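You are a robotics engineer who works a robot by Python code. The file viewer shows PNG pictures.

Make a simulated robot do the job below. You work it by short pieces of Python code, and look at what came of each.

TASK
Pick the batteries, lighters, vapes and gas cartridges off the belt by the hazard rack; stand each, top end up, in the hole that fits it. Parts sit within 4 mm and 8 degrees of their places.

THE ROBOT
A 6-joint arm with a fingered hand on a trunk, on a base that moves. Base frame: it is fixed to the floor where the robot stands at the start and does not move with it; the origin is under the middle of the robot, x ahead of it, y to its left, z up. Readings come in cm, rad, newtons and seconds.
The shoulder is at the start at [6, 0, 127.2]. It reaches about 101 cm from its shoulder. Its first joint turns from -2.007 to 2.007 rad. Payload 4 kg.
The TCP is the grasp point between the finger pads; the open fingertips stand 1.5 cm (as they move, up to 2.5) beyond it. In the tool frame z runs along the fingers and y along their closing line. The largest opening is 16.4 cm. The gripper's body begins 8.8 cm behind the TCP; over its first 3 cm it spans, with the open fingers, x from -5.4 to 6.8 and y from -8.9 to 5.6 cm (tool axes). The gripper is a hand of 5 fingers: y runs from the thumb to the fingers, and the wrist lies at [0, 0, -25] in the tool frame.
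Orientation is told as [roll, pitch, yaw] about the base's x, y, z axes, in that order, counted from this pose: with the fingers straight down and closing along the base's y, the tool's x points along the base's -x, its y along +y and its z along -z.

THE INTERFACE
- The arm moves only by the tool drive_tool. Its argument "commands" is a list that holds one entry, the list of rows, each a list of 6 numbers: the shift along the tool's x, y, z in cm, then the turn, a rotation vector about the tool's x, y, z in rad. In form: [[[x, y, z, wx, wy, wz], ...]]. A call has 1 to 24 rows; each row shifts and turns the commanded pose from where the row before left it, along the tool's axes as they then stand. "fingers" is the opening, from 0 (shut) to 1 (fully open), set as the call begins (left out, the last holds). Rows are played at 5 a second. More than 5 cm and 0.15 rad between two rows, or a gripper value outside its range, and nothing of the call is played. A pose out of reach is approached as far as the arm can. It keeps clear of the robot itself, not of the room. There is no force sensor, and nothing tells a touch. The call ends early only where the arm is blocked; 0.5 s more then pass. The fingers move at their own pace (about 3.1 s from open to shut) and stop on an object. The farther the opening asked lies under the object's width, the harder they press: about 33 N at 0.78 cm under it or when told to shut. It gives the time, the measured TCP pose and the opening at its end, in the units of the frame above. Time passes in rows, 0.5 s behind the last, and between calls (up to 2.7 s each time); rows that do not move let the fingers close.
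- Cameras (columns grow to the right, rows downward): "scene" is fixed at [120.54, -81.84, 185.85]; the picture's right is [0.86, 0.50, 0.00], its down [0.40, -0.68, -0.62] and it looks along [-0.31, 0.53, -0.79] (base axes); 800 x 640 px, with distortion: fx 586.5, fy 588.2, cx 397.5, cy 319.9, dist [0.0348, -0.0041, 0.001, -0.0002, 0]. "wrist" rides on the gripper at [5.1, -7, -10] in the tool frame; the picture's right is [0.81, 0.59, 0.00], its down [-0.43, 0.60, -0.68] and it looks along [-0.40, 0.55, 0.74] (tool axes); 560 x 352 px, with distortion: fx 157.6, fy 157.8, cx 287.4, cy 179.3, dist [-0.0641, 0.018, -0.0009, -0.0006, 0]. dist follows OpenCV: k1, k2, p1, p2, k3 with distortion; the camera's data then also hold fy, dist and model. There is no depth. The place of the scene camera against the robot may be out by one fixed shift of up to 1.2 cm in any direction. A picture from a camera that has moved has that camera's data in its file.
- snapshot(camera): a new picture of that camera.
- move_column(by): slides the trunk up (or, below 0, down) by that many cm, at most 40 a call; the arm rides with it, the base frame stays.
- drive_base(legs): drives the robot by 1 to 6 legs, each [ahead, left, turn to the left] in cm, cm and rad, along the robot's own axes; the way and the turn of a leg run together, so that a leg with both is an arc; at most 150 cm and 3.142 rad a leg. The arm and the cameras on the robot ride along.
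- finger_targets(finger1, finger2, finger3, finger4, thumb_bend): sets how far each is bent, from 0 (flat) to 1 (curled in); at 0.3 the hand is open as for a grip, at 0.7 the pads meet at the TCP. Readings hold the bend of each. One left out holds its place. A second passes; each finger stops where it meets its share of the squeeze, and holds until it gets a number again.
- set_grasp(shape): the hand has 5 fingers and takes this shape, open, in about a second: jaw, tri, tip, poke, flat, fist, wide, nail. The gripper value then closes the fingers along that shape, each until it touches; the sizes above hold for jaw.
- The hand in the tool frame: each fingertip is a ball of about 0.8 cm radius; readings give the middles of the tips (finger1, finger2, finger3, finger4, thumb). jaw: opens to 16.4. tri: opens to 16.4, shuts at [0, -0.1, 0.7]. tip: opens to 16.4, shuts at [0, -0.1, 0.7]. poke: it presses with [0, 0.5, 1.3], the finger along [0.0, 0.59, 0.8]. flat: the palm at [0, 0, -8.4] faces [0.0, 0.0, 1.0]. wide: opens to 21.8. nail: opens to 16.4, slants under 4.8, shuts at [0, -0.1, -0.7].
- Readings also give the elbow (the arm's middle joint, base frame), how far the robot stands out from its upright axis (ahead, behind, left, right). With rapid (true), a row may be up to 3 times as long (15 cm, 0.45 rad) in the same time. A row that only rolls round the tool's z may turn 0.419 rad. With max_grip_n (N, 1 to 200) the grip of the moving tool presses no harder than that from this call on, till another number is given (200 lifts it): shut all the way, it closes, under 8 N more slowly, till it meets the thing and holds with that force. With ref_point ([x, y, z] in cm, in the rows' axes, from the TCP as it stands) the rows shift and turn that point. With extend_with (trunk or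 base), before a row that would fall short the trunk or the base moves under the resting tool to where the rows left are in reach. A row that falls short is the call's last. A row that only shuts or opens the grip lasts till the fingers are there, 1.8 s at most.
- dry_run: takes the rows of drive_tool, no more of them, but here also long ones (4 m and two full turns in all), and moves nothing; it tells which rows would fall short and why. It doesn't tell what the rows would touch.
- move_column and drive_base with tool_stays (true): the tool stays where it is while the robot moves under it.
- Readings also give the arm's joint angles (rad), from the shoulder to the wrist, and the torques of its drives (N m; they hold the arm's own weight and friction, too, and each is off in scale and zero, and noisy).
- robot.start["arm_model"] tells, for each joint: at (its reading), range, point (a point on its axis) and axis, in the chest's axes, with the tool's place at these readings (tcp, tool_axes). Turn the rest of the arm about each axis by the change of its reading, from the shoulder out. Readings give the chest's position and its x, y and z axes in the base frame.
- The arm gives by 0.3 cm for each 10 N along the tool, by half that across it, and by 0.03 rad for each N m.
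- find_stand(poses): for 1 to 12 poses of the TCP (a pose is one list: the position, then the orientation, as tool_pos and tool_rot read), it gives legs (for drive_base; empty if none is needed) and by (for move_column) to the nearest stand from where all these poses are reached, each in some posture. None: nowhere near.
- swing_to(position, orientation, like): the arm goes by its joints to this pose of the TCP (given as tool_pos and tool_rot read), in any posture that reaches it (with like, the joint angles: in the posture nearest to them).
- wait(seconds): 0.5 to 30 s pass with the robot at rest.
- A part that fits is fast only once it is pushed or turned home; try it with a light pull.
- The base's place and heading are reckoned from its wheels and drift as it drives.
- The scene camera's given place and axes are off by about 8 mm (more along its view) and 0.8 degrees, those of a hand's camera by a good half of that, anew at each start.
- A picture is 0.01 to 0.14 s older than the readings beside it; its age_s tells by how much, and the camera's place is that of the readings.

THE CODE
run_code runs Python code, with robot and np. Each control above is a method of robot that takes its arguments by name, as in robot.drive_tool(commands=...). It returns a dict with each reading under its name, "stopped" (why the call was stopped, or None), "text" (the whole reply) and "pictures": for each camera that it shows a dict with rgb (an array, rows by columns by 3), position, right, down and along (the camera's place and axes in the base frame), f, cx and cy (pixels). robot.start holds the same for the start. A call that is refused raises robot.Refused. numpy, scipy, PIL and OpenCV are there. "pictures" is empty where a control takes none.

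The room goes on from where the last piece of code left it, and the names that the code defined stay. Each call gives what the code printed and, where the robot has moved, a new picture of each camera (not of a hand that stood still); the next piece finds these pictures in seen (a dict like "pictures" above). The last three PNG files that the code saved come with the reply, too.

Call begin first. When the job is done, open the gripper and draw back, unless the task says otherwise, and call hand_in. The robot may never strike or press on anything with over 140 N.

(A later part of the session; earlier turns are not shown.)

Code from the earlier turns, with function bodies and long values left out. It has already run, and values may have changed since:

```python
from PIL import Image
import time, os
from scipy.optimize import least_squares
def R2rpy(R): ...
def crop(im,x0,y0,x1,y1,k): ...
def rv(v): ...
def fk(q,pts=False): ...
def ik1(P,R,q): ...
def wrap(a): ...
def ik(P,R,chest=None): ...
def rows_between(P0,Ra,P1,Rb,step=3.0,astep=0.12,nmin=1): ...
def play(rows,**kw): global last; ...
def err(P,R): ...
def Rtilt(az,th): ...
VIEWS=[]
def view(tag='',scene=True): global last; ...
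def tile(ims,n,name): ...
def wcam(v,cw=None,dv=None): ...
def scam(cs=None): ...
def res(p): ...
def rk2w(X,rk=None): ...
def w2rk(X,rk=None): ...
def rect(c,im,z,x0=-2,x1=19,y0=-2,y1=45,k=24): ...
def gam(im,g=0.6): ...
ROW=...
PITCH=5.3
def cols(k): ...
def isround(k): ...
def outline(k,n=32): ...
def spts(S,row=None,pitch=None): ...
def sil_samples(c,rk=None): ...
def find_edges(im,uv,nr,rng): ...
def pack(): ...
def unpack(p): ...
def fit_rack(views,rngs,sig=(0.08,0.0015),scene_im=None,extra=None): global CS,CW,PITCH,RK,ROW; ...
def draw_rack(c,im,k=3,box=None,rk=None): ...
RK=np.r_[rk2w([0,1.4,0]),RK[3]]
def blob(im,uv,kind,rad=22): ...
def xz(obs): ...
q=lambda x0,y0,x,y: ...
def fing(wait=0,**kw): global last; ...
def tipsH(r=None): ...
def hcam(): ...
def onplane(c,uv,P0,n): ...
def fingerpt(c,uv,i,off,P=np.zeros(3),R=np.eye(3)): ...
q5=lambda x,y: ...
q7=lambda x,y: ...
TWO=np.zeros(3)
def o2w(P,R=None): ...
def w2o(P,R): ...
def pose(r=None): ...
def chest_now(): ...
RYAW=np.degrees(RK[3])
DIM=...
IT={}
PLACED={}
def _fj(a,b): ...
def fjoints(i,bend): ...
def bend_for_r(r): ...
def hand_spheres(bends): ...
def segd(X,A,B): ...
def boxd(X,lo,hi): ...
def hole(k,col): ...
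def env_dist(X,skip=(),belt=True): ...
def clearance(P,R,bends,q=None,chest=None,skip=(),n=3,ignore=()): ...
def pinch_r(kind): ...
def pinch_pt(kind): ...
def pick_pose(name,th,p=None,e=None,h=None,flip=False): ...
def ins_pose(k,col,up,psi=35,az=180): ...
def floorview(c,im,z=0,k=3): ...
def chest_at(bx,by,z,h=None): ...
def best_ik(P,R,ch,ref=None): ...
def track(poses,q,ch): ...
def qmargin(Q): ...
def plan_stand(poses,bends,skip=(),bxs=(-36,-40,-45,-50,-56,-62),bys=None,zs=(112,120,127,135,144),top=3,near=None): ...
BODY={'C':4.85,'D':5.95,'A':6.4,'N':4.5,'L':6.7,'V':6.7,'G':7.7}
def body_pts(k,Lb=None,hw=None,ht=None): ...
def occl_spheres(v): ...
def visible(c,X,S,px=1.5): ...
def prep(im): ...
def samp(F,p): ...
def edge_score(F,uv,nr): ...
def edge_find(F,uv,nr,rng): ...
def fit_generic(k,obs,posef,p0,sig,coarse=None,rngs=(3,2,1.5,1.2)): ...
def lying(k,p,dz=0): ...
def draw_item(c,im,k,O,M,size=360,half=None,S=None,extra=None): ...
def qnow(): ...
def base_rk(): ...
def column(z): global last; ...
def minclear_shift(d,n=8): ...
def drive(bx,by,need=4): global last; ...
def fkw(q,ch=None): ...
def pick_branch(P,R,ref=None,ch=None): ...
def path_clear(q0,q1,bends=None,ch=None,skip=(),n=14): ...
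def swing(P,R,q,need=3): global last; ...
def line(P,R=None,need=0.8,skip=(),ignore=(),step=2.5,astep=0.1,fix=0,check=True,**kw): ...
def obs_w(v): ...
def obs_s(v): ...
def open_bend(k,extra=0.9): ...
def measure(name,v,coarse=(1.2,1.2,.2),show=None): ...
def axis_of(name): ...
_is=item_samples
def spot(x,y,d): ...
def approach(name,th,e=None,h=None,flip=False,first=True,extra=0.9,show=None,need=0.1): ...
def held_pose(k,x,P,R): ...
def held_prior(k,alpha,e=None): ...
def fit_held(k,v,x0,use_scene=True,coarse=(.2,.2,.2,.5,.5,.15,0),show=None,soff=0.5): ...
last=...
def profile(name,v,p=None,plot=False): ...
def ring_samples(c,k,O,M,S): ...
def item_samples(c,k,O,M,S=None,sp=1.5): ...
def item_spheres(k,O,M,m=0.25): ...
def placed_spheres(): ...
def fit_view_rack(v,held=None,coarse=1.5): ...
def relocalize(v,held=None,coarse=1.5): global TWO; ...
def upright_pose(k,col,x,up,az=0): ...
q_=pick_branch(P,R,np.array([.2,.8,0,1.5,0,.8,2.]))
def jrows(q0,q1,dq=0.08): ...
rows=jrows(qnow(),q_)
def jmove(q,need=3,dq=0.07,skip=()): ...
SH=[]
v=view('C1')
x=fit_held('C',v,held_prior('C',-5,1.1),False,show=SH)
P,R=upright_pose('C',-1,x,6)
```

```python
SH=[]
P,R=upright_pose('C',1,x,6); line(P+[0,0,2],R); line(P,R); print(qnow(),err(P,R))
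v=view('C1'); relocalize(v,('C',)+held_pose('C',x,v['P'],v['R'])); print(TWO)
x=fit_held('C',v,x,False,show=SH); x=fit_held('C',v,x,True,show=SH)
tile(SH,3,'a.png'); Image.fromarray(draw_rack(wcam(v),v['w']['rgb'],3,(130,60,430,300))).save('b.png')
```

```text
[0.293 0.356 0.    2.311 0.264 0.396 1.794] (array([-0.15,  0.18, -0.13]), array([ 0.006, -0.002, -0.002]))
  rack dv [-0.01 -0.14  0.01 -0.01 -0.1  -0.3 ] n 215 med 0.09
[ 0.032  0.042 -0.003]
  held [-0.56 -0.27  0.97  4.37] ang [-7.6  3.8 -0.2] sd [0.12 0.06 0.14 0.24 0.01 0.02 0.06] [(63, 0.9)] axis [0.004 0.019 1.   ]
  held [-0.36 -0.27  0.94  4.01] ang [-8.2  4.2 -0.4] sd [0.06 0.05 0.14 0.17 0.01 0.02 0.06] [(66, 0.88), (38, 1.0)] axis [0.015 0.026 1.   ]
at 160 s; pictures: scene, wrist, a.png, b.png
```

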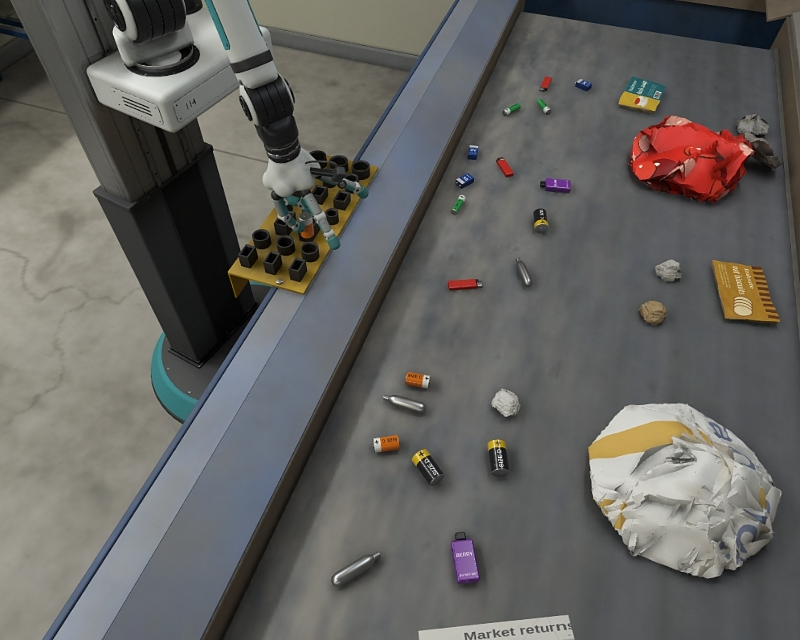

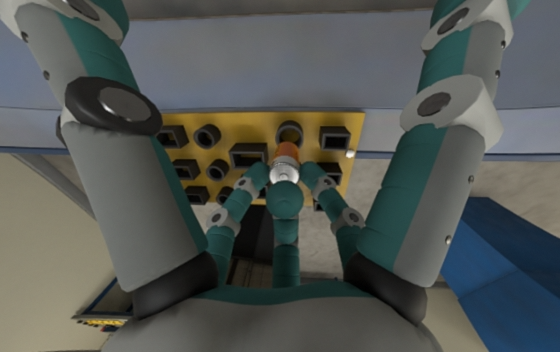

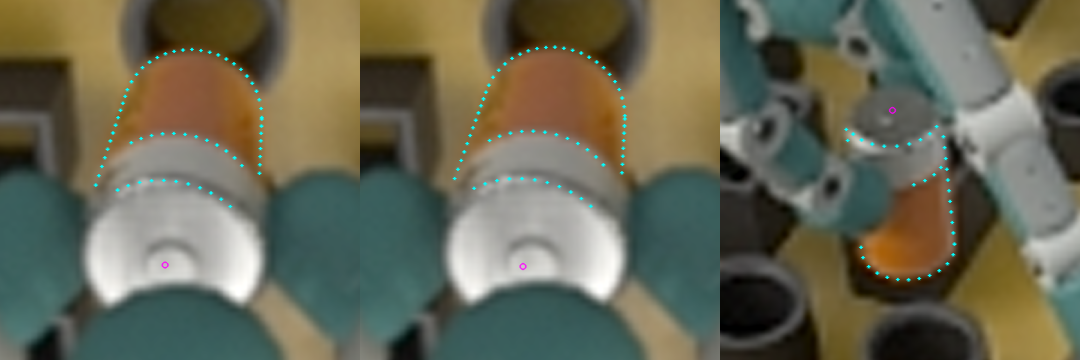

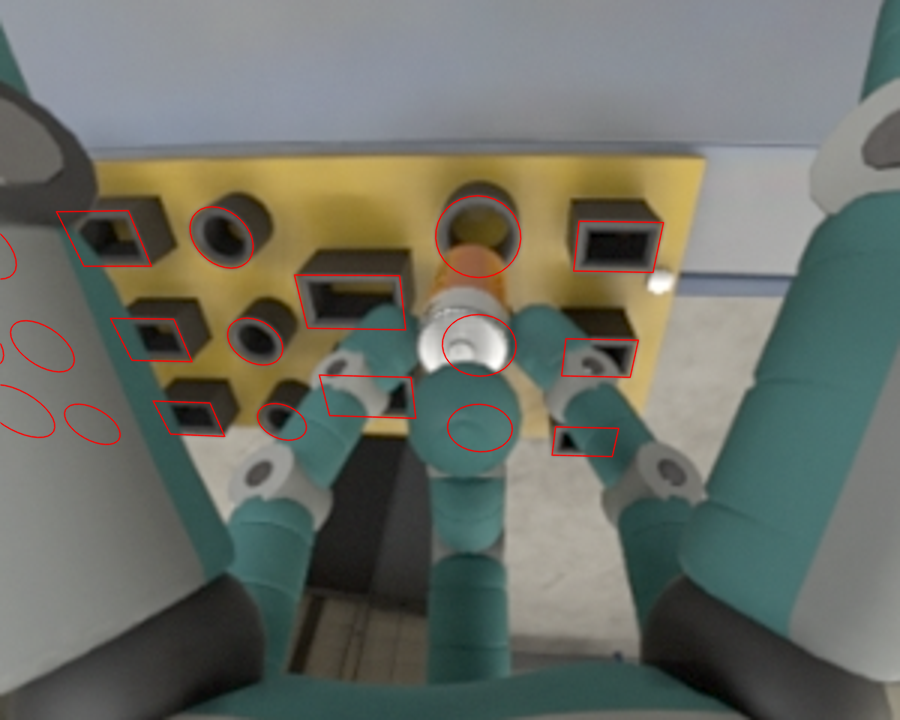

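```python
def status(k,col,x,v):
    O,M=held_pose(k,x,v['P'],v['R']); d=(O-hole(k,col))@rv([0,0,RK[3]]); ax=M[:,0]@rv([0,0,RK[3]]); yy=M[:,1]@rv([0,0,RK[3]])
    print('  bottom vs hole',d.round(2),'tilt deg',np.degrees(ax[:2]).round(1),'' if isround(k) else 'yaw %.1f'%np.degrees(np.arctan(yy[0]/yy[1]))); return d,ax
def servo(k,col,x,v,up,az=0,step=1.0,need=0.25,**kw):
    Pd,Rd=upright_pose(k,col,x,up,az); Pm,Rm=pose(v['r'])
    line(Pm+Pd-v['P'],Rd@v['R'].T@Rm,step=step,astep=0.05,need=need,**kw)
def look(k,col,x,show=None,scene=True,coarse=(.15,.15,.1,.3,.08,.05,0),rc=0.45):
    v=view(k); relocalize(v,(k,)+held_pose(k,x,v['P'],v['R']),rc); x=fit_held(k,v,x,scene,coarse,show); d,ax=status(k,col,x,v); return v,x,d,ax
status('C',1,x,v); SH=[]
servo('C',1,x,v,3.05); v,x,d,ax=look('C',1,x,SH)
tile(SH,2,'a.png')
```

```text
bottom vs hole [-0.04  0.04  6.22] tilt deg [0.9 1.5] 
  rack dv [ 0.05  0.12 -0.05 -0.07 -0.01  0.23] n 183 med 0.08
  held [-0.32 -0.25  0.94  3.98] ang [-7.4  3.7 -0.3] sd [0.06 0.05 0.14 0.17 0.01 0.02 0.06] [(67, 0.9), (34, 0.94)] axis [-0.013 -0.007  1.   ]
  bottom vs hole [ 0.13 -0.14  2.96] tilt deg [-0.8 -0.4]
at 161 s; pictures: scene, wrist, a.png
```

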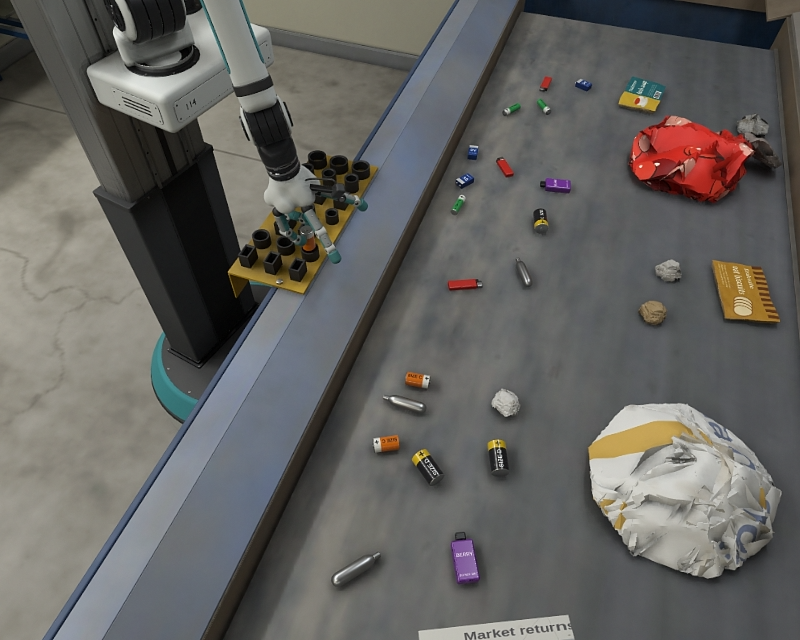

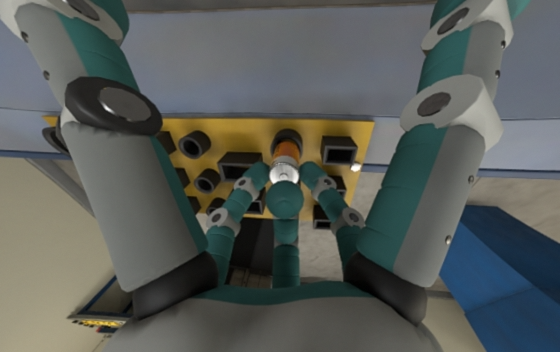

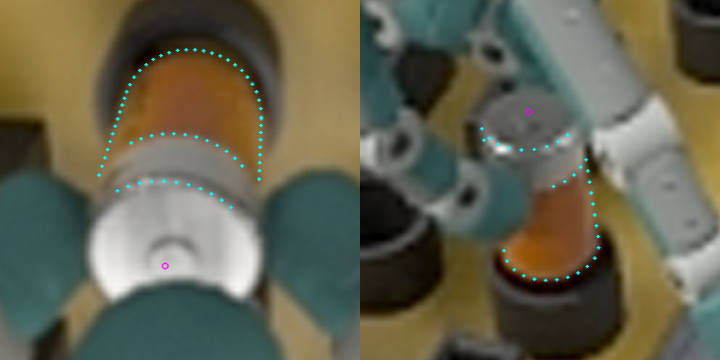

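```python
ZCUT=[None]
def item_samples(c,k,O,M,S=None,sp=1.5):
    B,nr=_is(c,k,O,M,S,sp); ok=B[:,0]<BODY[k]-0.02; B2,n2=ring_samples(c,k,O,M,S); B,nr=np.r_[B[ok],B2],np.r_[nr[ok],n2]
    if ZCUT[0] is not None:
        ok=(O+B@M.T)[:,2]>ZCUT[0]; B,nr=B[ok],nr[ok]
    return B,nr
SH=[]
servo('C',1,x,v,2.65); v,x,d,ax=look('C',1,x,None)
ZCUT[0]=RK[2]+ROW['C'][1]+0.1
servo('C',1,x,v,1.5,step=0.4); v,x1,d,ax=look('C',1,x,SH,coarse=None); print(tipsH()[[1,3]].ravel())
tile(SH,2,'a.png')
```

```text
rack dv [ 0.1   0.22 -0.03  0.    0.03 -0.08] n 187 med 0.10
  held [-0.32 -0.21  0.94  3.96] ang [-7.2  3.5 -0.3] sd [0.06 0.05 0.14 0.17 0.01 0.01 0.06] [(67, 0.88), (34, 0.97)] axis [-0.008 -0.006  1.   ]
  bottom vs hole [0.01 0.01 2.7 ] tilt deg [-0.4 -0.3] 
  rack dv [-0.06 -0.16  0.02  0.01  0.01  0.13] n 167 med 0.10
  held [-0.31 -0.2   0.93  3.93] ang [-4.5  4.  -0. ] sd [0.07 0.05 0.14 0.19 0.03 0.02 0.06] [(40, 0.95), (21, 0.95)] axis [-0.043  0.013  0.999]
  bottom vs hole [ 0.12 -0.05  1.62] tilt deg [-2.5  0.7] 
[-0.582  1.733  1.14  -0.61  -2.116  1.13 ]
at 163 s; pictures: scene, wrist, a.png
```

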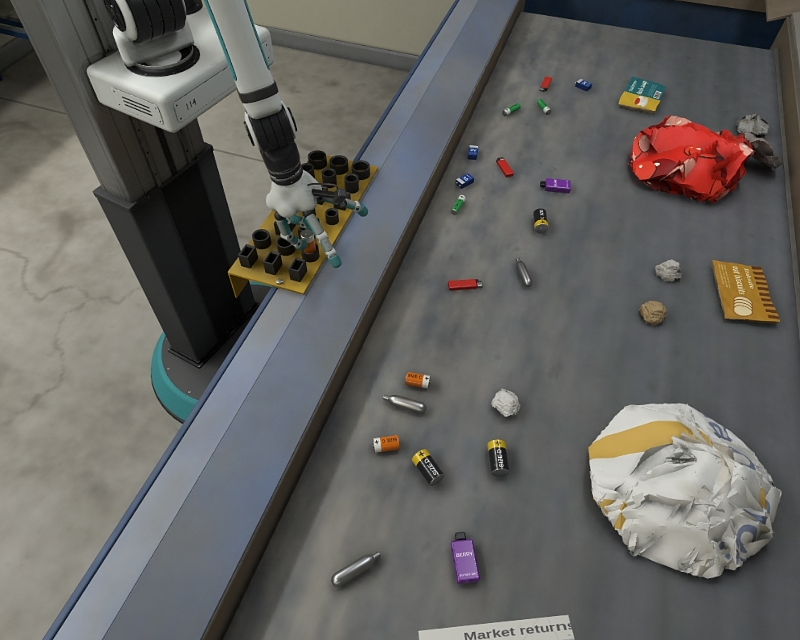

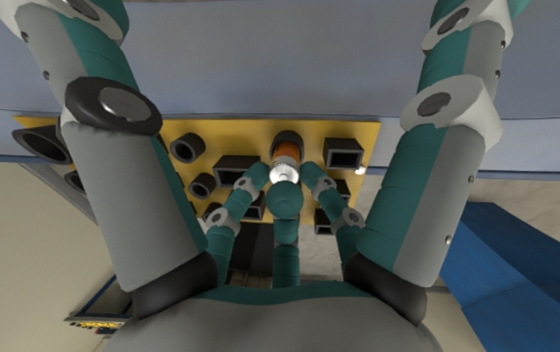

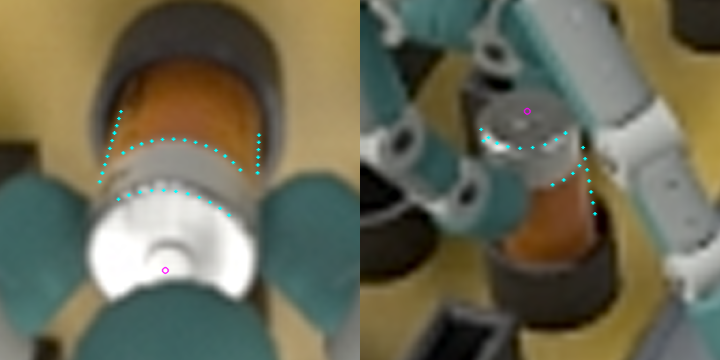

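```python
line(pose()[0]+[0,0,-(d[2]-0.3)],step=0.4,need=0.15); print(clearance(*pose(),last['bend'])); v=view('C'); SH=[crop(v['w']['rgb'],230,110,350,230,3),crop(v['s']['rgb'],280,215,340,275,6)]
b_=open_bend('C',0.55); print(clearance(*pose(),[0,b_,1,b_,0])); fing(0.5,finger2=b_,finger4=b_); print(tipsH()[[1,3]].ravel())
v=view('C'); SH+=[crop(v['w']['rgb'],230,110,350,230,3)]
line(pose()[0]+[0,0,2],step=1,check=False); line(pose()[0]+[0,0,8],check=False); PLACED[('C',1)]=1; del IT['C1']; ZCUT[0]=None
v=view('C'); SH+=[crop(v['s']['rgb'],280,215,340,275,6)]; tile(SH,4,'a.png')
```

```text
[(1.04, 'slV0.5', 'f4.2'), (1.06, 'slL1', 'f2.2'), (1.12, 'slC1', 'tip2')]
[(0.61, 'slL1', 'f2.2'), (1.0, 'slV0.5', 'f4.2'), (1.32, 'slC1', 'tip2')]
[-0.845  2.851  0.73  -0.968 -2.931  0.83 ]
at 168 s; pictures: scene, wrist, a.png
```

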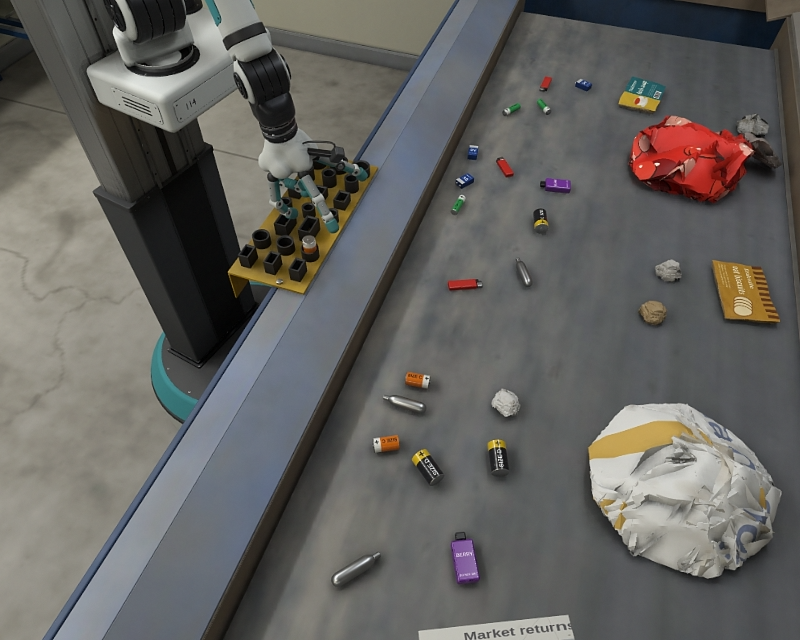

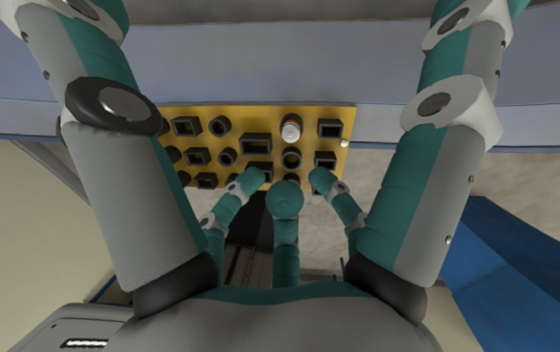

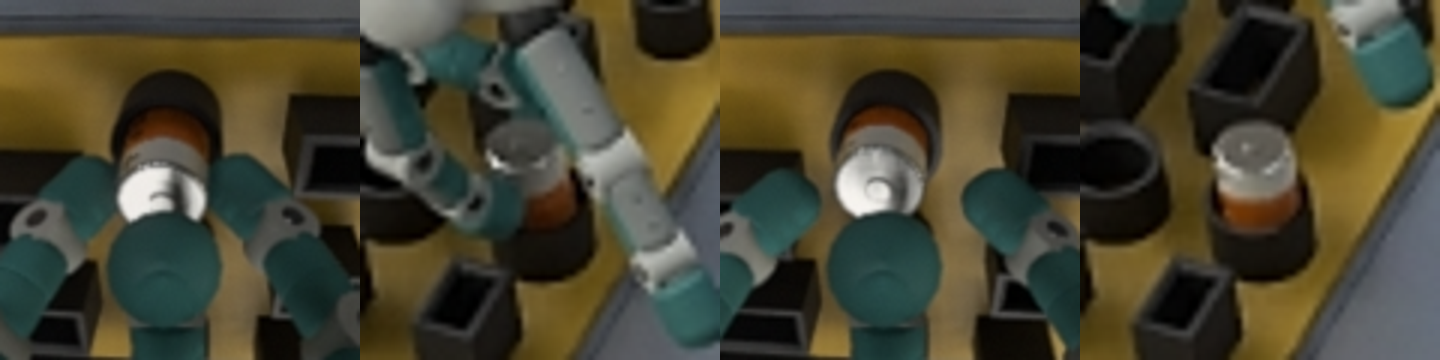

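```python
HOLD=[0]
_hs=hand_spheres
def hand_spheres(bends):
    S,nm=_hs(bends)
    return (np.r_[S,[[0,0,1.5,HOLD[0]]]],nm+['load']) if HOLD[0] else (S,nm)
def plan_stand(poses,bends,skip=(),bxs=(-36,-41,-47,-54),bys=None,zs=(112,120,127,135,143),top=1,q5max=1.9,cur=True):
    wy=w2rk(poses[0][0]-25*poses[0][1][:,2])[1]; out=[]; here=base_rk()
    cands=[(bx,by,z) for bx in bxs for by in (bys if bys is not None else np.clip(wy+np.array([-38,-25,-12,0,12,25,38]),-55,122)) for z in zs]
    if cur: cands+=[(here[0],here[1],z) for z in list(zs)+[here[2]]]
    for bx,by,z in cands:
        ch=chest_at(bx,by,z)
        for m,q in ik(*poses[0],ch):
            if m<0.08 or abs(q[4])>q5max: continue
            Q=track(poses[1:],q,ch)
            if Q is None: continue
            Q=np.r_[[q],Q]; mv=np.hypot(bx-here[0],by-here[1]); out.append([min(qmargin(Q),0.4)-0.06*(mv>1.5)-0.0007*mv-0.03*abs(q[4]),qmargin(Q),bx,by,z,Q])
    out.sort(key=lambda o:-o[0]); res=[]
    for sc,m,bx,by,z,Q in out[:25]:
        if m<0.1: continue
        S=[c for c in clearance(*poses[0],bends,Q[0],chest_at(bx,by,z),skip,n=60) if c[2] in('forearm','upper')]; cl=S[0][0] if S else 9
        if cl>2.5: res.append(dict(sc=round(float(sc),2),m=round(float(m),2),cl=cl,stand=(round(float(bx),1),round(float(by),1),round(float(z),1)),Q=Q))
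        if len(res)>=top: break
    return res
def hover_set(P,R,a): return [(P,R),(P+a*0.5+[0,0,3],R),(P+a*2+[0,0,7],R),(P+a*2+[0,0,12],R)]
def com_e(k): return DIM[k][0]-{'C':2.45,'D':3.0,'A':3.2,'N':2.3,'L':3.6,'V':3.5,'G':3.9}[k]
def eval_pick(name,th,p=None,e=None,flip=False,extra=0.8,stand=True,minc=0.35,**kw):
    k=name[0]; p=IT[name] if p is None else p; P,R=pick_pose(name,th,p=p,e=e,flip=flip); b_=open_bend(k,extra); B=[0,b_,1,b_,0]
    cl=clearance(P,R,B,skip=[name],n=8,ignore=('tip2','tip4')); 
    adj=min(c[0]-{'rail':0.7,'belt':-0.3}.get(c[1],0)-(0.7 if c[1][:2] in('ju','sl','it','pl') else 0) for c in cl)
    o=dict(th=th,flip=flip,p=p,e=e,extra=extra,adj=round(adj,2),cl=[c for c in cl if c[1]!='belt'][0],st=None)
    if adj>=minc and stand:
        a=np.array([np.cos(p[2]),np.sin(p[2]),0])*(-1 if flip else 1); s_=plan_stand(hover_set(P,R,a),B,[name],**kw); o['st']=s_[0] if s_ else None
    return o
def show_opt(o): print('  th',o['th'],'flip',o['flip'],'at',np.r_[w2rk(np.r_[o['p'][:2],0])[:2],np.degrees(wrap(o['p'][2]-RK[3]))].round(0),'adj',o['adj'],o['cl'],'' if not o['st'] else (o['st']['stand'],'m',o['st']['m'],'q',o['st']['Q'][0].round(1).tolist()))
def options(name,extra=0.7):
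    print(name,'direct')
    for th in (57,47): show_opt(eval_pick(name,th,extra=extra))
    print(name,'middle')
    for flip in (False,True):
        for th in (0,15,30,45):
            o=eval_pick(name,th,e=com_e(name[0]),flip=flip,extra=extra)
            if o['st'] or th==15: show_opt(o)
DIM['C']=(5.0,1.3,1.3,1.35)
t0=time.time(); options('C2'); options('C3'); print(time.time()-t0)
```

```text
C2 direct
  th 57 flip False at [34. -8.  8.] adj -0.24 (-0.24, 'G2', 'f4.2') 
  th 47 flip False at [34. -8.  8.] adj -0.18 (-0.18, 'G2', 'f4.2') 
C2 middle
  th 15 flip False at [34. -8.  8.] adj 0.04 (0.04, 'G2', 'f4.2') 
  th 15 flip True at [34. -8.  8.] adj -0.11 (-0.11, 'G2', 'f2.2') 
C3 direct
  th 57 flip False at [  33.  -24. -152.] adj -2.15 (-1.45, 'rail', 'palm') 
  th 47 flip False at [  33.  -24. -152.] adj -0.34 (0.36, 'rail', 'palm') 
C3 middle
  th 0 flip False at [  33.  -24. -152.] adj 0.51 (0.51, 'D2', 'tip1') ((-36.0, 1.8, 127.0), 'm', 0.47, 'q', [0.2, 1.3, 0.0, 1.0, -0.0, 0.9, 1.7])
  th 15 flip False at [  33.  -24. -152.] adj 0.92 (1.96, 'D2', 'tip1') ((-36.0, 11.7, 120.0), 'm', 0.47, 'q', [0.4, 1.2, 0.0, 1.0, 0.3, 0.8, 1.3])
  th 30 flip False at [  33.  -24. -152.] adj 0.8 (3.6, 'D2', 'tip2') ((-41.0, 8.8, 112.0), 'm', 0.46, 'q', [0.4, 1.1, 0.0, 1.1, 0.6, 0.8, 1.1])
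  th 45 flip False at [  33.  -24. -152.] adj 0.68 (1.59, 'rail', 'palm') ((-36.6, 23.2, 120.0), 'm', 0.32, 'q', [0.6, 1.5, 0.0, 0.6, 0.9, 1.0, 0.7])
  th 15 flip True at [  33.  -24. -152.] adj 0.08 (0.78, 'rail', 'tip1') 
5.978371620178223
at 168 s; pictures: none, as the robot has not moved
```

```python
def seq_clear(steps):
    q=qnow(); ch=chest_now(); worst=(99,); B=last['bend']
    for kind,val in steps:
        if kind=='q':
            c=path_clear(q,val,B,ch,n=int(np.abs(val-q).max()/0.12)+3); zmin=min(fkw(q+(val-q)*t,ch)[0][2] for t in np.linspace(0,1,9))
            rmin=min(np.hypot(*(fk(q+(val-q)*t)[0][:2])) for t in np.linspace(0,1,9))
            if rmin<30: c=(-1,'self','')
            q=val
        else:
            ch2=chest_at(val[0],val[1],ch[2]) if kind=='b' else np.r_[ch[:2],val,ch[3]]; n=int(np.linalg.norm(ch2-ch)/3)+2
            c=min(clearance(*fkw(q,ch+(ch2-ch)*t),B,q,ch+(ch2-ch)*t,n=1)[0] for t in np.linspace(0,1,n)); ch=ch2
        worst=min(worst,c)
    return worst
def travel(stand,q,need=2.5):
    here=base_rk(); mv=np.hypot(stand[0]-here[0],stand[1]-here[1])>1.5; opts=[]
    for zt in sorted({max(here[2],stand[2]),max(here[2],stand[2],135),145}):
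        up=[('z',zt)]; dn=[('z',stand[2])]; b_=[('b',stand[:2])] if mv else []
        opts+=[up+b_+[('q',q)]+dn,up+[('q',q)]+b_+dn]
        for qm in (np.array([q[0],.45,0,1.75,q[4],q[5],q[6]]),np.array([0,.35,0,1.8,0,.8,q[6]])): opts+=[up+[('q',qm)]+b_+[('q',q)]+dn]
    best=None
    for o in opts:
        c=seq_clear(o)
        if best is None or c[0]>best[0][0]: best=(c,o)
        if c[0]>=need+2: best=(c,o); break
    if best[0][0]<need: raise RuntimeError('travel not clear %s'%(best[0],))
    for kind,val in best[1]:
        if kind=='q': jmove(val,need=need-1.5)
        elif kind=='b': drive(*val,need=need-1.5)
        else: column(val)
    print('  travel',''.join(k for k,_ in best[1]),best[0],'t',last['t'],'base',base_rk().round(1))
def grab(k,lift=True):
    P,R=pose(); fing(0.8,finger2=0.74,finger4=0.74); t=tipsH()[[1,3]]; w=t[0,1]-t[1,1]; print('  pinch gap %.2f (item %.2f)'%(w,2*DIM[k][1]),t.ravel().round(2))
    if not 0.45<w-2*DIM[k][1]<1.75: raise RuntimeError('odd pinch')
def gap(): t=tipsH()[[1,3]]; return t[0,1]-t[1,1]
def go_pick(name,o,show=None):
    travel(o['st']['stand'],o['st']['Q'][-1])
    d,ql=approach(name,o['th'],e=o['e'],flip=o['flip'],extra=o['extra'],show=show,need=0.0)
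    if abs(d[1])>0.3 or abs(d[0])>0.35 or ql[1]<0.55: raise RuntimeError('not centred')
def lay(name,o,tgt,e=None,show=None,th=None):
    k=name[0]; th=o['th'] if th is None else th; g0=gap(); old=IT.pop(name)
    P,R=pose(); line(P+[0,0,2.5],check=False,step=1); line(P+[0,0,12],check=False); HOLD[0]=DIM[k][0]*0.6
    try:
        o2=eval_pick(name,th,p=tgt,e=o['e'],flip=o['flip'],extra=o['extra'],minc=-99,stand=False)
        HOLD[0]=0; o2=eval_pick(name,th,p=tgt,e=o['e'],flip=o['flip'],extra=o['extra']); HOLD[0]=DIM[k][0]*0.6; show_opt(o2)
        travel(o2['st']['stand'],o2['st']['Q'][-1])
    finally: HOLD[0]=0
    if abs(gap()-g0)>0.5: raise RuntimeError('grip changed')
    P,R=pick_pose(name,th,p=tgt,e=o['e'],flip=o['flip']); line(P+[0,0,4],R); line(P+[0,0,1],R,need=0.2,fix=1); line(P+[0,0,0.05],R,check=False,step=0.6)
    b_=open_bend(k,o['extra']); fing(0.5,finger2=b_,finger4=b_); IT[name]=np.array(tgt); sg=-1 if o['flip'] else 1
    line(P+[0,0,DIM[k][2]+2],R,check=False,step=1.5); line(P+sg*axis_of(name)*2+[0,0,7],R); v=view(name); IT[name],ql=measure(name,v,show=show)
STAGE=spot(43,7,180)
o=eval_pick('C3',30,e=com_e('C'),zs=(120,127,135)); show_opt(o); SH=[]
go_pick('C3',o,SH); tile(SH,3,'a.png')
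```

```text
th 30 flip False at [  33.  -24. -152.] adj 0.79 (3.61, 'D2', 'tip2') ((-41.0, 8.8, 120.0), 'm', 0.57, 'q', [0.4, 1.2, 0.0, 1.0, 0.7, 0.7, 1.0])
  travel zbqz (8.8, 'itC1', 'tip2') t 175.8 base [-40.8   8.8 120. ]
  meas C3 d [-0.04 -0.02  0.01] sd [0.03 0.02 0.02] [(103, 0.86)]
  meas C3 d [-0.1  -0.1   0.01] sd [0.02 0.02 0.02] [(94, 0.97)]
  meas C3 d [-0.06  0.06 -0.  ] sd [0.03 0.03 0.02] [(74, 0.92)]
  off (along,across,z) [-0.13  0.05 -0.01] yaw -0.002 q [0.38 1.2  0.   1.04 0.68 0.76 0.97]
at 181 s; pictures: scene, wrist, a.png
```

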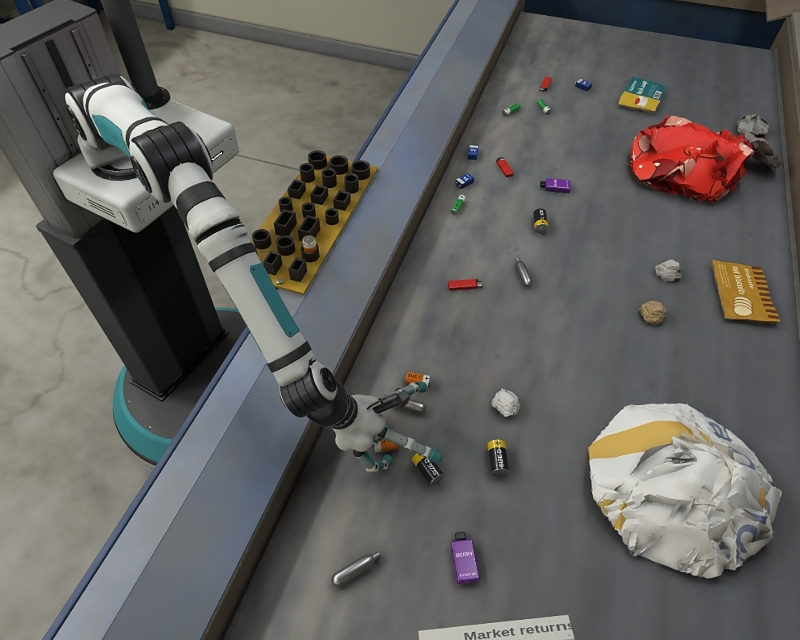

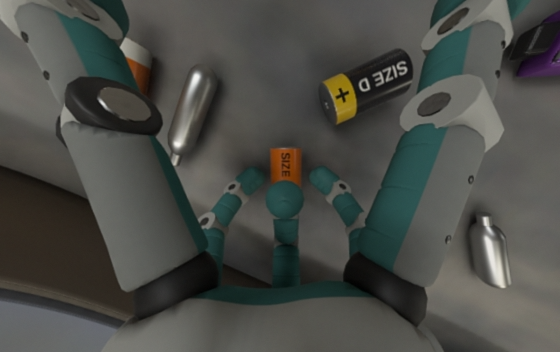

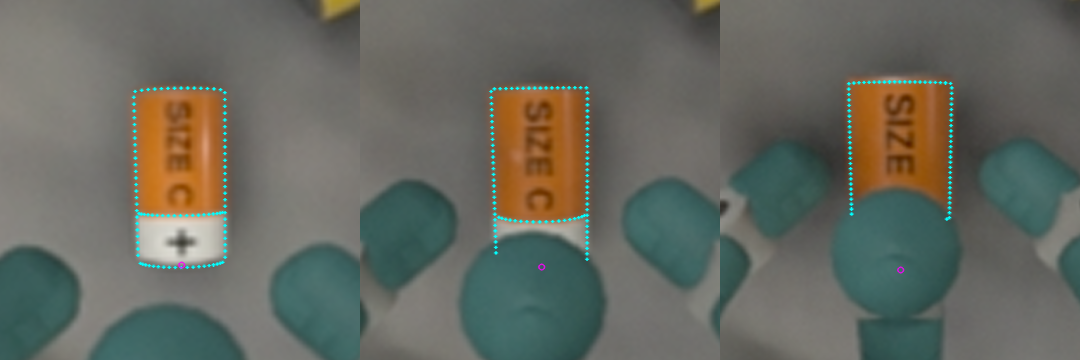

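```python
VG=VIEWS[-3:]
SH=[]; grab('C'); lay('C3',o,STAGE,show=SH)
o=eval_pick('C3',57); show_opt(o); go_pick('C3',o,SH); tile(SH,4,'a.png')
```

```text
pinch gap 3.69 (item 2.60) [-0.56  1.84  1.01 -0.58 -1.85  0.96]
  th 30 flip False at [  43.    7. -180.] adj 0.79 (5.67, 'junk0', 'tip1') ((-47.0, 7.0, 112.0), 'm', 0.46, 'q', [-0.2, 1.2, 0.0, 0.8, -0.0, 0.6, 2.5])
  travel zbqz (7.43, 'rail', 'load') t 193.6 base [-46.7   7.  112.2]
  meas C3 d [ 0.09 -0.11  0.08] sd [0.03 0.02 0.02] [(103, 0.83)]
  th 57 flip False at [  43.    7. -175.] adj 0.55 (2.94, 'rail', 'wrist') ((-41.0, 5.0, 135.0), 'm', 0.44, 'q', [-0.2, 1.5, 0.0, 1.2, -0.1, -0.6, 2.6])
  travel zbqz (5.66, 'C3', 'tip2') t 210.1 base [-41.3   5.  135. ]
  meas C3 d [0.03 0.09 0.  ] sd [0.03 0.03 0.02] [(96, 0.8)]
  meas C3 d [-0.04  0.12 -0.  ] sd [0.02 0.02 0.02] [(91, 0.97)]
  meas C3 d [ 0.01 -0.18  0.  ] sd [0.02 0.02 0.01] [(109, 0.94)]
  off (along,across,z) [-0.08 -0.14 -0.01] yaw 0.002 q [-0.22  1.5   0.    1.2  -0.09 -0.56  2.56]
at 215 s; pictures: scene, wrist, a.png
```

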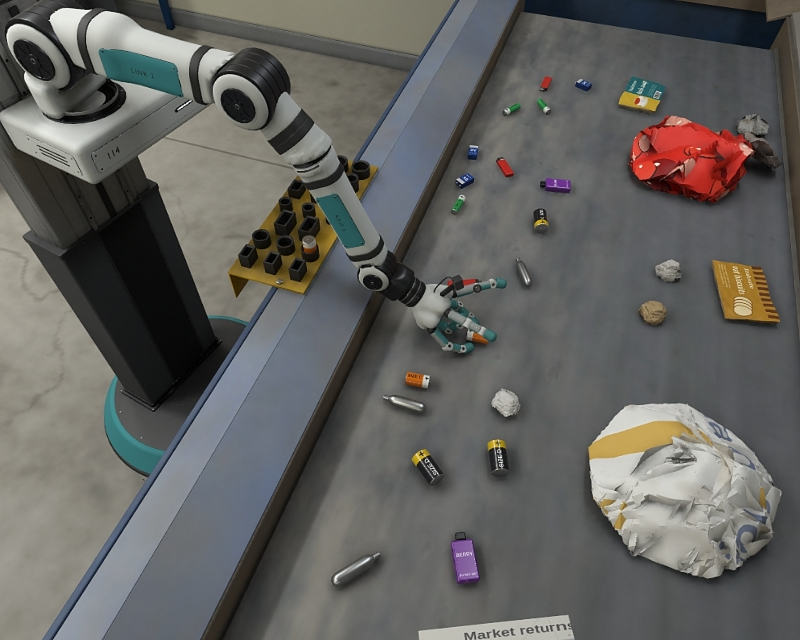

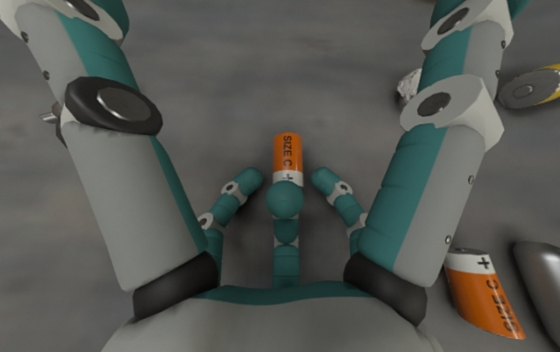

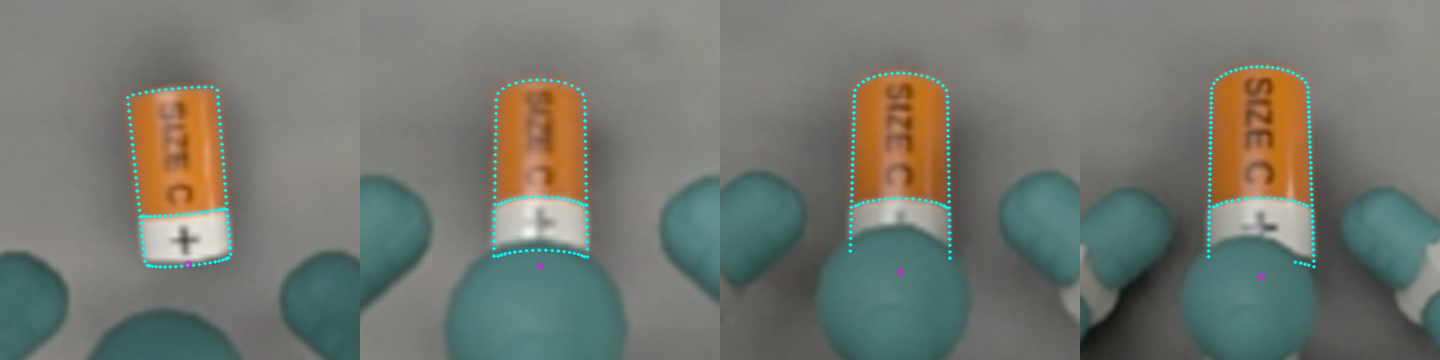

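```python
def lift_upright(name,o,show=None):
    k=name[0]; L=DIM[k][0]; e=o['e'] or DIM[k][3]; g0=gap(); IT.pop(name); P,R=pose()
    line(P+[0,0,L-e],check=False,step=0.8); line(P+[0,0,14],check=False,step=2)
    if abs(gap()-g0)>0.6: raise RuntimeError('grip changed')
    HOLD[0]=L*0.75
    try:
        w=w2rk(pose()[0]-25*pose()[1][:,2]); here=base_rk(); z=max(here[2],135); ch=chest_at(here[0],here[1],z); best=None
        for xr in (29,25,21):
            for f in (0,.3,.6):
                for m,q in ik(np.r_[rk2w([xr,w[1]*(1-f)+here[1]*f,0])[:2],110],Rtilt(RYAW,0),ch):
                    if abs(q[4])<1 and m>0.15 and best is None: best=q
        travel((here[0],here[1],z),best,need=2)
    finally: HOLD[0]=0
    v=view(name); a0=90-o['th']; x0=held_prior(k,a0/2-8,e-0.2); x=fit_held(k,v,x0,False,(.15,.2,.1,.5,np.radians(a0/2+14),.1,0),show); return x
def to_hole(k,col,x,show=None,az=0):
    h=ROW[k][1]; ps=[upright_pose(k,col,x,u,az) for u in(0.3,3,6,11)]; B=last['bend']
    s_=plan_stand(ps,B,bxs=(-36,-42,-48,-54),bys=np.array([-16,-5,5])+ROW[k][0],zs=(120,127,135),q5max=1.2)[0]; print('  stand',s_['stand'],s_['m'],clearance(*ps[0],B,n=2))
    HOLD[0]=DIM[k][0]*0.75
    try: travel(s_['stand'],s_['Q'][-1],need=2)
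    finally: HOLD[0]=0
    tall=max([DIM[kk][0] for kk,c in PLACED if abs(ROW[kk][0]-ROW[k][0])<7]+[h+2])
    line(*upright_pose(k,col,x,max(h+3.5,tall+0.8),az)); return look(k,col,x,show,rc=1.5)
SH=[]; grab('C'); x=lift_upright('C3',o,SH); v,x,d,ax=to_hole('C',0,x,SH); tile(SH,3,'a.png')
```

```text
pinch gap 3.78 (item 2.60) [-0.59  2.07  1.03 -0.55 -1.71  0.86]
  travel zqz (11.79, 'belt', 'load') t 224.4 base [-41.3   5.  135. ]
  held [-0.65  0.2   0.71  3.78] ang [29.1 -2.6  0. ] sd [0.13 0.04 0.14 0.15 0.02 0.02 0.06] [(87, 0.89)] axis [-0.48  -0.053  0.876]
  stand (-36.0, 10.8, 135.0) 0.34 [(0.62, 'plate', 'tip5'), (0.66, 'rail', 'tip5')]
  travel zbqz (4.47, 'itC1', 'load') t 229.0 base [-35.9  10.9 134.9]
  rack dv [-0.08 -0.1  -0.   -0.1  -0.03 -0.46] n 275 med 0.12
  held [-0.59  0.19  0.67  3.77] ang [30.6 -1.9  1.7] sd [0.1  0.04 0.13 0.15 0.02 0.02 0.06] [(86, 0.78), (30, 0.97)] axis [-0.019  0.009  1.   ]
  bottom vs hole [0.16 0.04 5.66] tilt deg [-1.1  0.5]
at 230 s; pictures: scene, wrist, a.png
```

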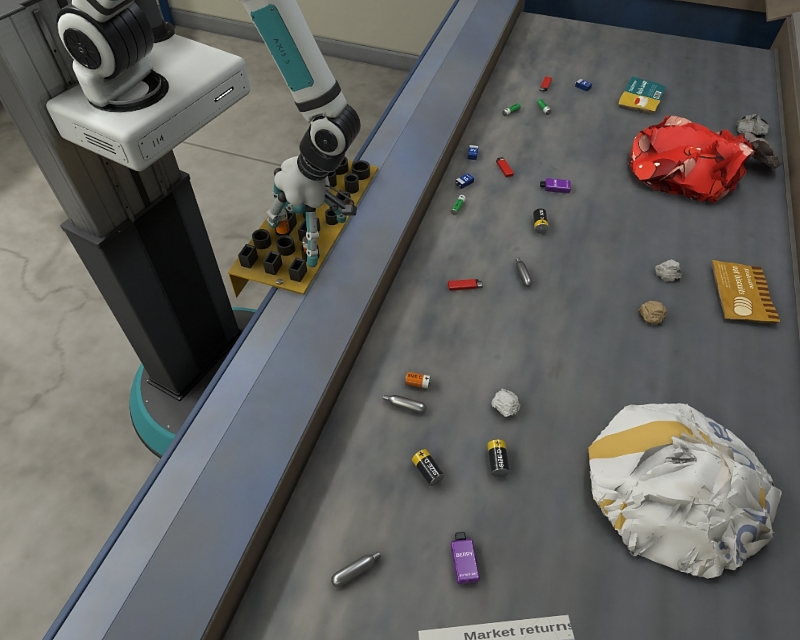

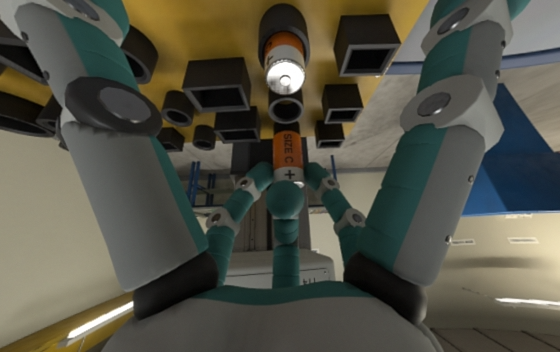

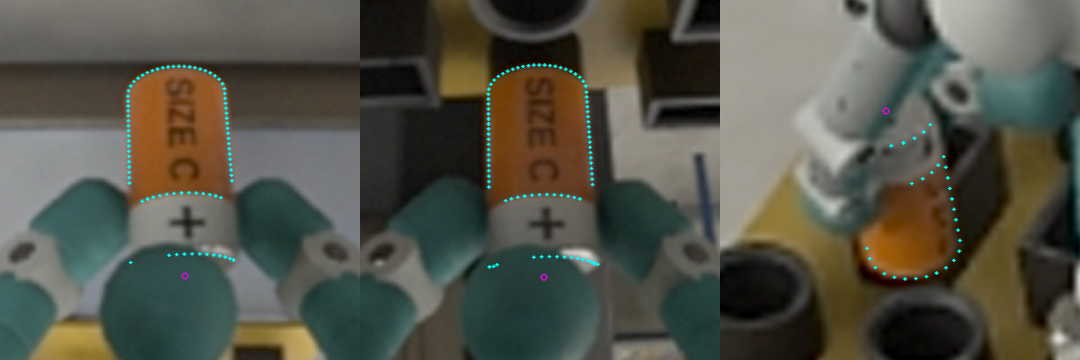

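```python
EXCL=[None]
def other_spheres():
    return [item_spheres(k,hole(k,c)+[0,0,2],np.c_[[0,0,1.],[0,1,0],[-1,0,0]],0.05)[:int((DIM[k][0]-2.6)/0.5)] for k,c in PLACED if (k,c)!=EXCL[0]]
def vis_pl(c,X):
    "hidden behind standing items?"
    ok=np.ones(len(X),bool); o=w2rk(c['position']); Xr=w2rk(X); d=Xr-o
    for k,col in PLACED:
        if (k,col)==EXCL[0]: continue
        ctr=np.array([col*PITCH,ROW[k][0]]); t=((ctr-o[:2])@d[:,:2].T)/(d[:,:2]**2).sum(1); r_=DIM[k][1]+0.2; Lh=np.linalg.norm(d[:,:2],axis=1)
        dist=np.linalg.norm(o[:2]+t[:,None]*d[:,:2]-ctr,axis=1); z=o[2]+(t+np.sqrt(np.maximum(r_**2-dist**2,0))/Lh)*d[:,2]
        ok&=~((t>0)&(t<1)&(dist<r_)&(z<DIM[k][0]+0.2))
    return ok
def item_samples(c,k,O,M,S=None,sp=1.5):
    B,nr=_is(c,k,O,M,S,sp); ok=B[:,0]<BODY[k]-0.02; B2,n2=ring_samples(c,k,O,M,S); B,nr=np.r_[B[ok],B2],np.r_[nr[ok],n2]
    if len(B)==0: return B,nr
    X=O+B@M.T; ok=vis_pl(c,X)
    if ZCUT[0] is not None: ok&=X[:,2]>ZCUT[0]
    return B[ok],nr[ok]
def standing(k,col,x):
    M=rv([0,0,RK[3]])@rv([-x[4],x[3],0])@rv([0,0,x[5]])@np.c_[[0,0,1.],[0,-1,0],[1,0,0]]
    return hole(k,col)+rv([0,0,RK[3]])@x[:3],M
def verify(k,col,vs,show=None):
    EXCL[0]=(k,col); ZCUT[0]=RK[2]+ROW[k][1]+0.1
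    try:
        obs=[obs_w(v) for v in vs]+[obs_s(vs[-1])]
        x,sd,ql=fit_generic(k,obs,lambda x:standing(k,col,x),np.zeros(6),[.1,.1,.6,.06,.06,.05],np.array([.1,.1,.8,.06,.06,0]))
        print('  STANDS',k,col,'offset',x[:3].round(2),'tilt',np.degrees(x[3:5]).round(1),ql)
        if show is not None:
            for o in obs[-2:]: show.append(draw_item(*o[:2],k,*standing(k,col,x),S=o[2]))
    finally: EXCL[0]=None; ZCUT[0]=None
    return x
def centre(k,col,x,v,show=None,az=0,tol=0.085):
    h=ROW[k][1]; servo(k,col,x,v,h+0.8,az,step=1.2); v,x,d,ax=look(k,col,x)
    for i in range(4):
        if np.hypot(*d[:2])<tol and np.abs(ax[:2]).max()<0.035 and i>0: break
        servo(k,col,x,v,h+0.45,az); sh=[]; v,x,d,ax=look(k,col,x,sh)
    if show is not None: show+=sh
    if np.hypot(*d[:2])>0.17: raise RuntimeError('not centred')
    return v,x,d
def enter(k,col,x,v,show=None,az=0):
    h=ROW[k][1]; servo(k,col,x,v,h-0.75,az,step=0.35); ZCUT[0]=RK[2]+h+0.1
    try: v1,x1,d,ax=look(k,col,x,show,coarse=(.1,.1,.1,.5,.08,.05,0))
    finally: ZCUT[0]=None
    if d[2]>h-0.35 or np.abs(ax[:2]).max()>0.15: raise RuntimeError('did not enter')
    return v1,x1,d
def finish(k,col,d,show=None,extra=0.5,low=0.25):
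    P,R=pose(); b_=open_bend(k,extra); B=list(last['bend']); Bo=[B[0],b_,B[2],b_,B[4]]; dz=0
    while d[2]-dz-0.1>=low and min(clearance(P-[0,0,dz+.1],R,bb,n=1)[0][0] for bb in(B,Bo))>0.6: dz+=0.1
    if dz>0.15: line(P-[0,0,dz],step=0.4,need=0.2)
    print('  release at up %.2f'%(d[2]-dz),clearance(*pose(),Bo,n=1)); fing(0.5,finger2=b_,finger4=b_)
    P,R=pose(); line(P+[0,0,2.4],step=0.8,check=False); line(P+[0,0,6],check=False); PLACED[(k,col)]=1
    v=view('placed'); EXCL[0]=None
    try: relocalize(v,None,0.3)
    except RuntimeError as e_: print('  ',e_)
    verify(k,col,[v],show); line(pose()[0]+[0,0,5],check=False)
def insert(k,col,x,v,show=None,az=0):
    v,x,d=centre(k,col,x,v,None,az); v,x,d=enter(k,col,x,v,show,az); finish(k,col,d,show)
SH=[]; insert('C',0,x,v,SH); tile(SH,4,'a.png')
```

```text
rack dv [-0. -0.  0.  0.  0.  0.] n 228 med 0.26
Traceback (most recent call last):
  File "code48", line 58, in insert
    v,x,d=centre(k,col,x,v,None,az); v,x,d=enter(k,col,x,v,show,az); finish(k,col,d,show)
          ~~~~~~^^^^^^^^^^^^^^^^^^^
  File "code48", line 34, in centre
    h=ROW[k][1]; servo(k,col,x,v,h+0.8,az,step=1.2); v,x,d,ax=look(k,col,x)
                                                              ~~~~^^^^^^^^^
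  File "code41", line 9, in look
    v=view(k); relocalize(v,(k,)+held_pose(k,x,v['P'],v['R']),rc); x=fit_held(k,v,x,scene,coarse,show); d,ax=status(k,col,x,v); return v,x,d,ax
               ~~~~~~~~~~^^^^^^^^^^^^^^^^^^^^^^^^^^^^^^^^^^^^^^^^
  File "code36", line 47, in relocalize
    if n<90 or m>0.25: raise RuntimeError('poor rack fit')
                       ^^^^^^^^^^^^^^^^^^^^^^^^^^^^^^^^^^^
RuntimeError: poor rack fit
at 231 s; pictures: scene, wrist
```

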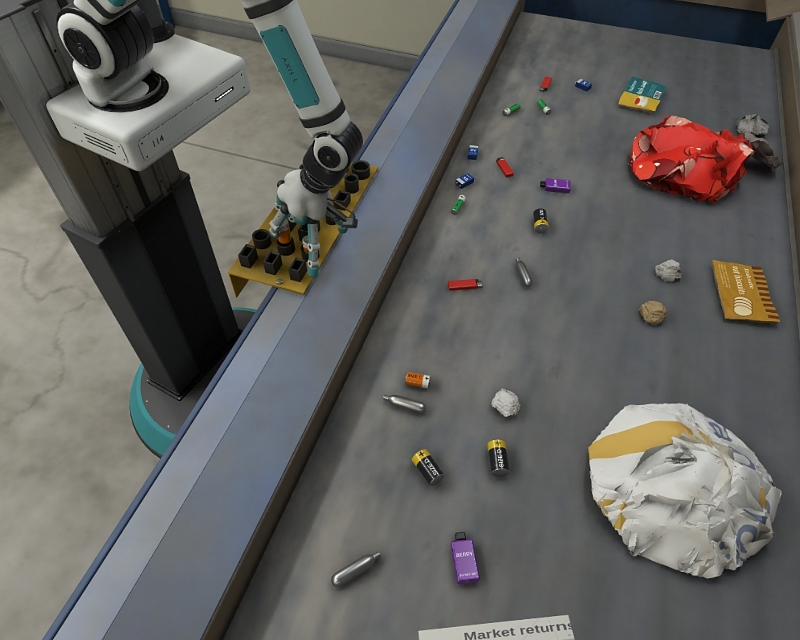

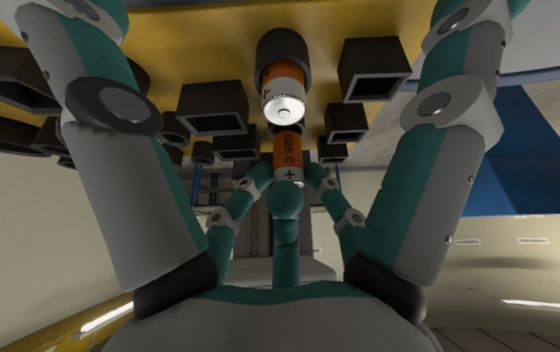

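```python
_ls=least_squares
def least_squares(fun,x0,**kw):
    x0=np.array(x0,float); f=_ls(lambda d:fun(x0+d),np.zeros(len(x0)),**kw) if 'bounds' not in kw else _ls(fun,x0,**kw)
    if 'bounds' not in kw: f.x=f.x+x0
    return f
v,x,d,ax=look('C',0,x)
SH=[]; insert('C',0,x,v,SH); tile(SH,4,'a.png')
```

```text
rack dv [-0.01  0.04 -0.01 -0.2   0.07  0.18] n 226 med 0.11
  held [-0.58  0.18  0.66  3.75] ang [29.8 -2.   2. ] sd [0.1  0.04 0.13 0.15 0.02 0.02 0.06] [(72, 0.9), (29, 0.86)] axis [0.011 0.005 1.   ]
  bottom vs hole [ 0.15 -0.02  3.13] tilt deg [0.6 0.3] 
  rack dv [-0.01 -0.   -0.11 -0.17  0.14  0.06] n 231 med 0.10
  held [-0.58  0.22  0.66  3.76] ang [30.1 -2.   2.6] sd [0.11 0.04 0.13 0.15 0.02 0.02 0.06] [(75, 0.81), (29, 0.83)] axis [-0.003  0.003  1.   ]
  bottom vs hole [ 0.04 -0.08  3.14] tilt deg [-0.2  0.2] 
  rack dv [ 0.06  0.02  0.02 -0.07  0.06 -0.02] n 232 med 0.13
  held [-0.61  0.16  0.68  3.79] ang [30.4 -1.6  2.9] sd [0.1  0.04 0.13 0.15 0.03 0.02 0.06] [(77, 0.77), (29, 0.93)] axis [-0.004  0.004  1.   ]
  bottom vs hole [-0.09  0.11  2.83] tilt deg [-0.2  0.2] 
  rack dv [-0.04  0.03 -0.08 -0.03  0.04  0.35] n 256 med 0.11
  held [-0.6   0.19  0.67  3.76] ang [29.5 -2.   3.4] sd [0.1  0.04 0.13 0.15 0.03 0.01 0.06] [(71, 0.77), (29, 0.93)] axis [ 0.011 -0.005  1.   ]
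  bottom vs hole [-0.01 -0.04  2.87] tilt deg [ 0.7 -0.3] 
  rack dv [-0.01  0.02 -0.15  0.01  0.13 -0.35] n 202 med 0.12
  held [-0.62  0.19  0.66  3.62] ang [18.8 -3.8  3.2] sd [0.1  0.05 0.14 0.18 0.06 0.02 0.06] [(49, 0.73), (14, 1.0)] axis [ 0.19  -0.051  0.98 ]
  bottom vs hole [-0.64  0.22  1.82] tilt deg [10.9 -2.9] 
Traceback (most recent call last):
  File "code49", line 8, in <module>
    SH=[]; insert('C',0,x,v,SH); tile(SH,4,'a.png')
           ~~~~~~^^^^^^^^^^^^^^
  File "code48", line 58, in insert
    v,x,d=centre(k,col,x,v,None,az); v,x,d=enter(k,col,x,v,show,az); finish(k,col,d,show)
                                           ~~~~~^^^^^^^^^^^^^^^^^^^
  File "code48", line 45, in enter
    if d[2]>h-0.35 or np.abs(ax[:2]).max()>0.15: raise RuntimeError('did not enter')
                                                 ^^^^^^^^^^^^^^^^^^^^^^^^^^^^^^^^^^^
RuntimeError: did not enter
at 234 s; pictures: scene, wrist
```

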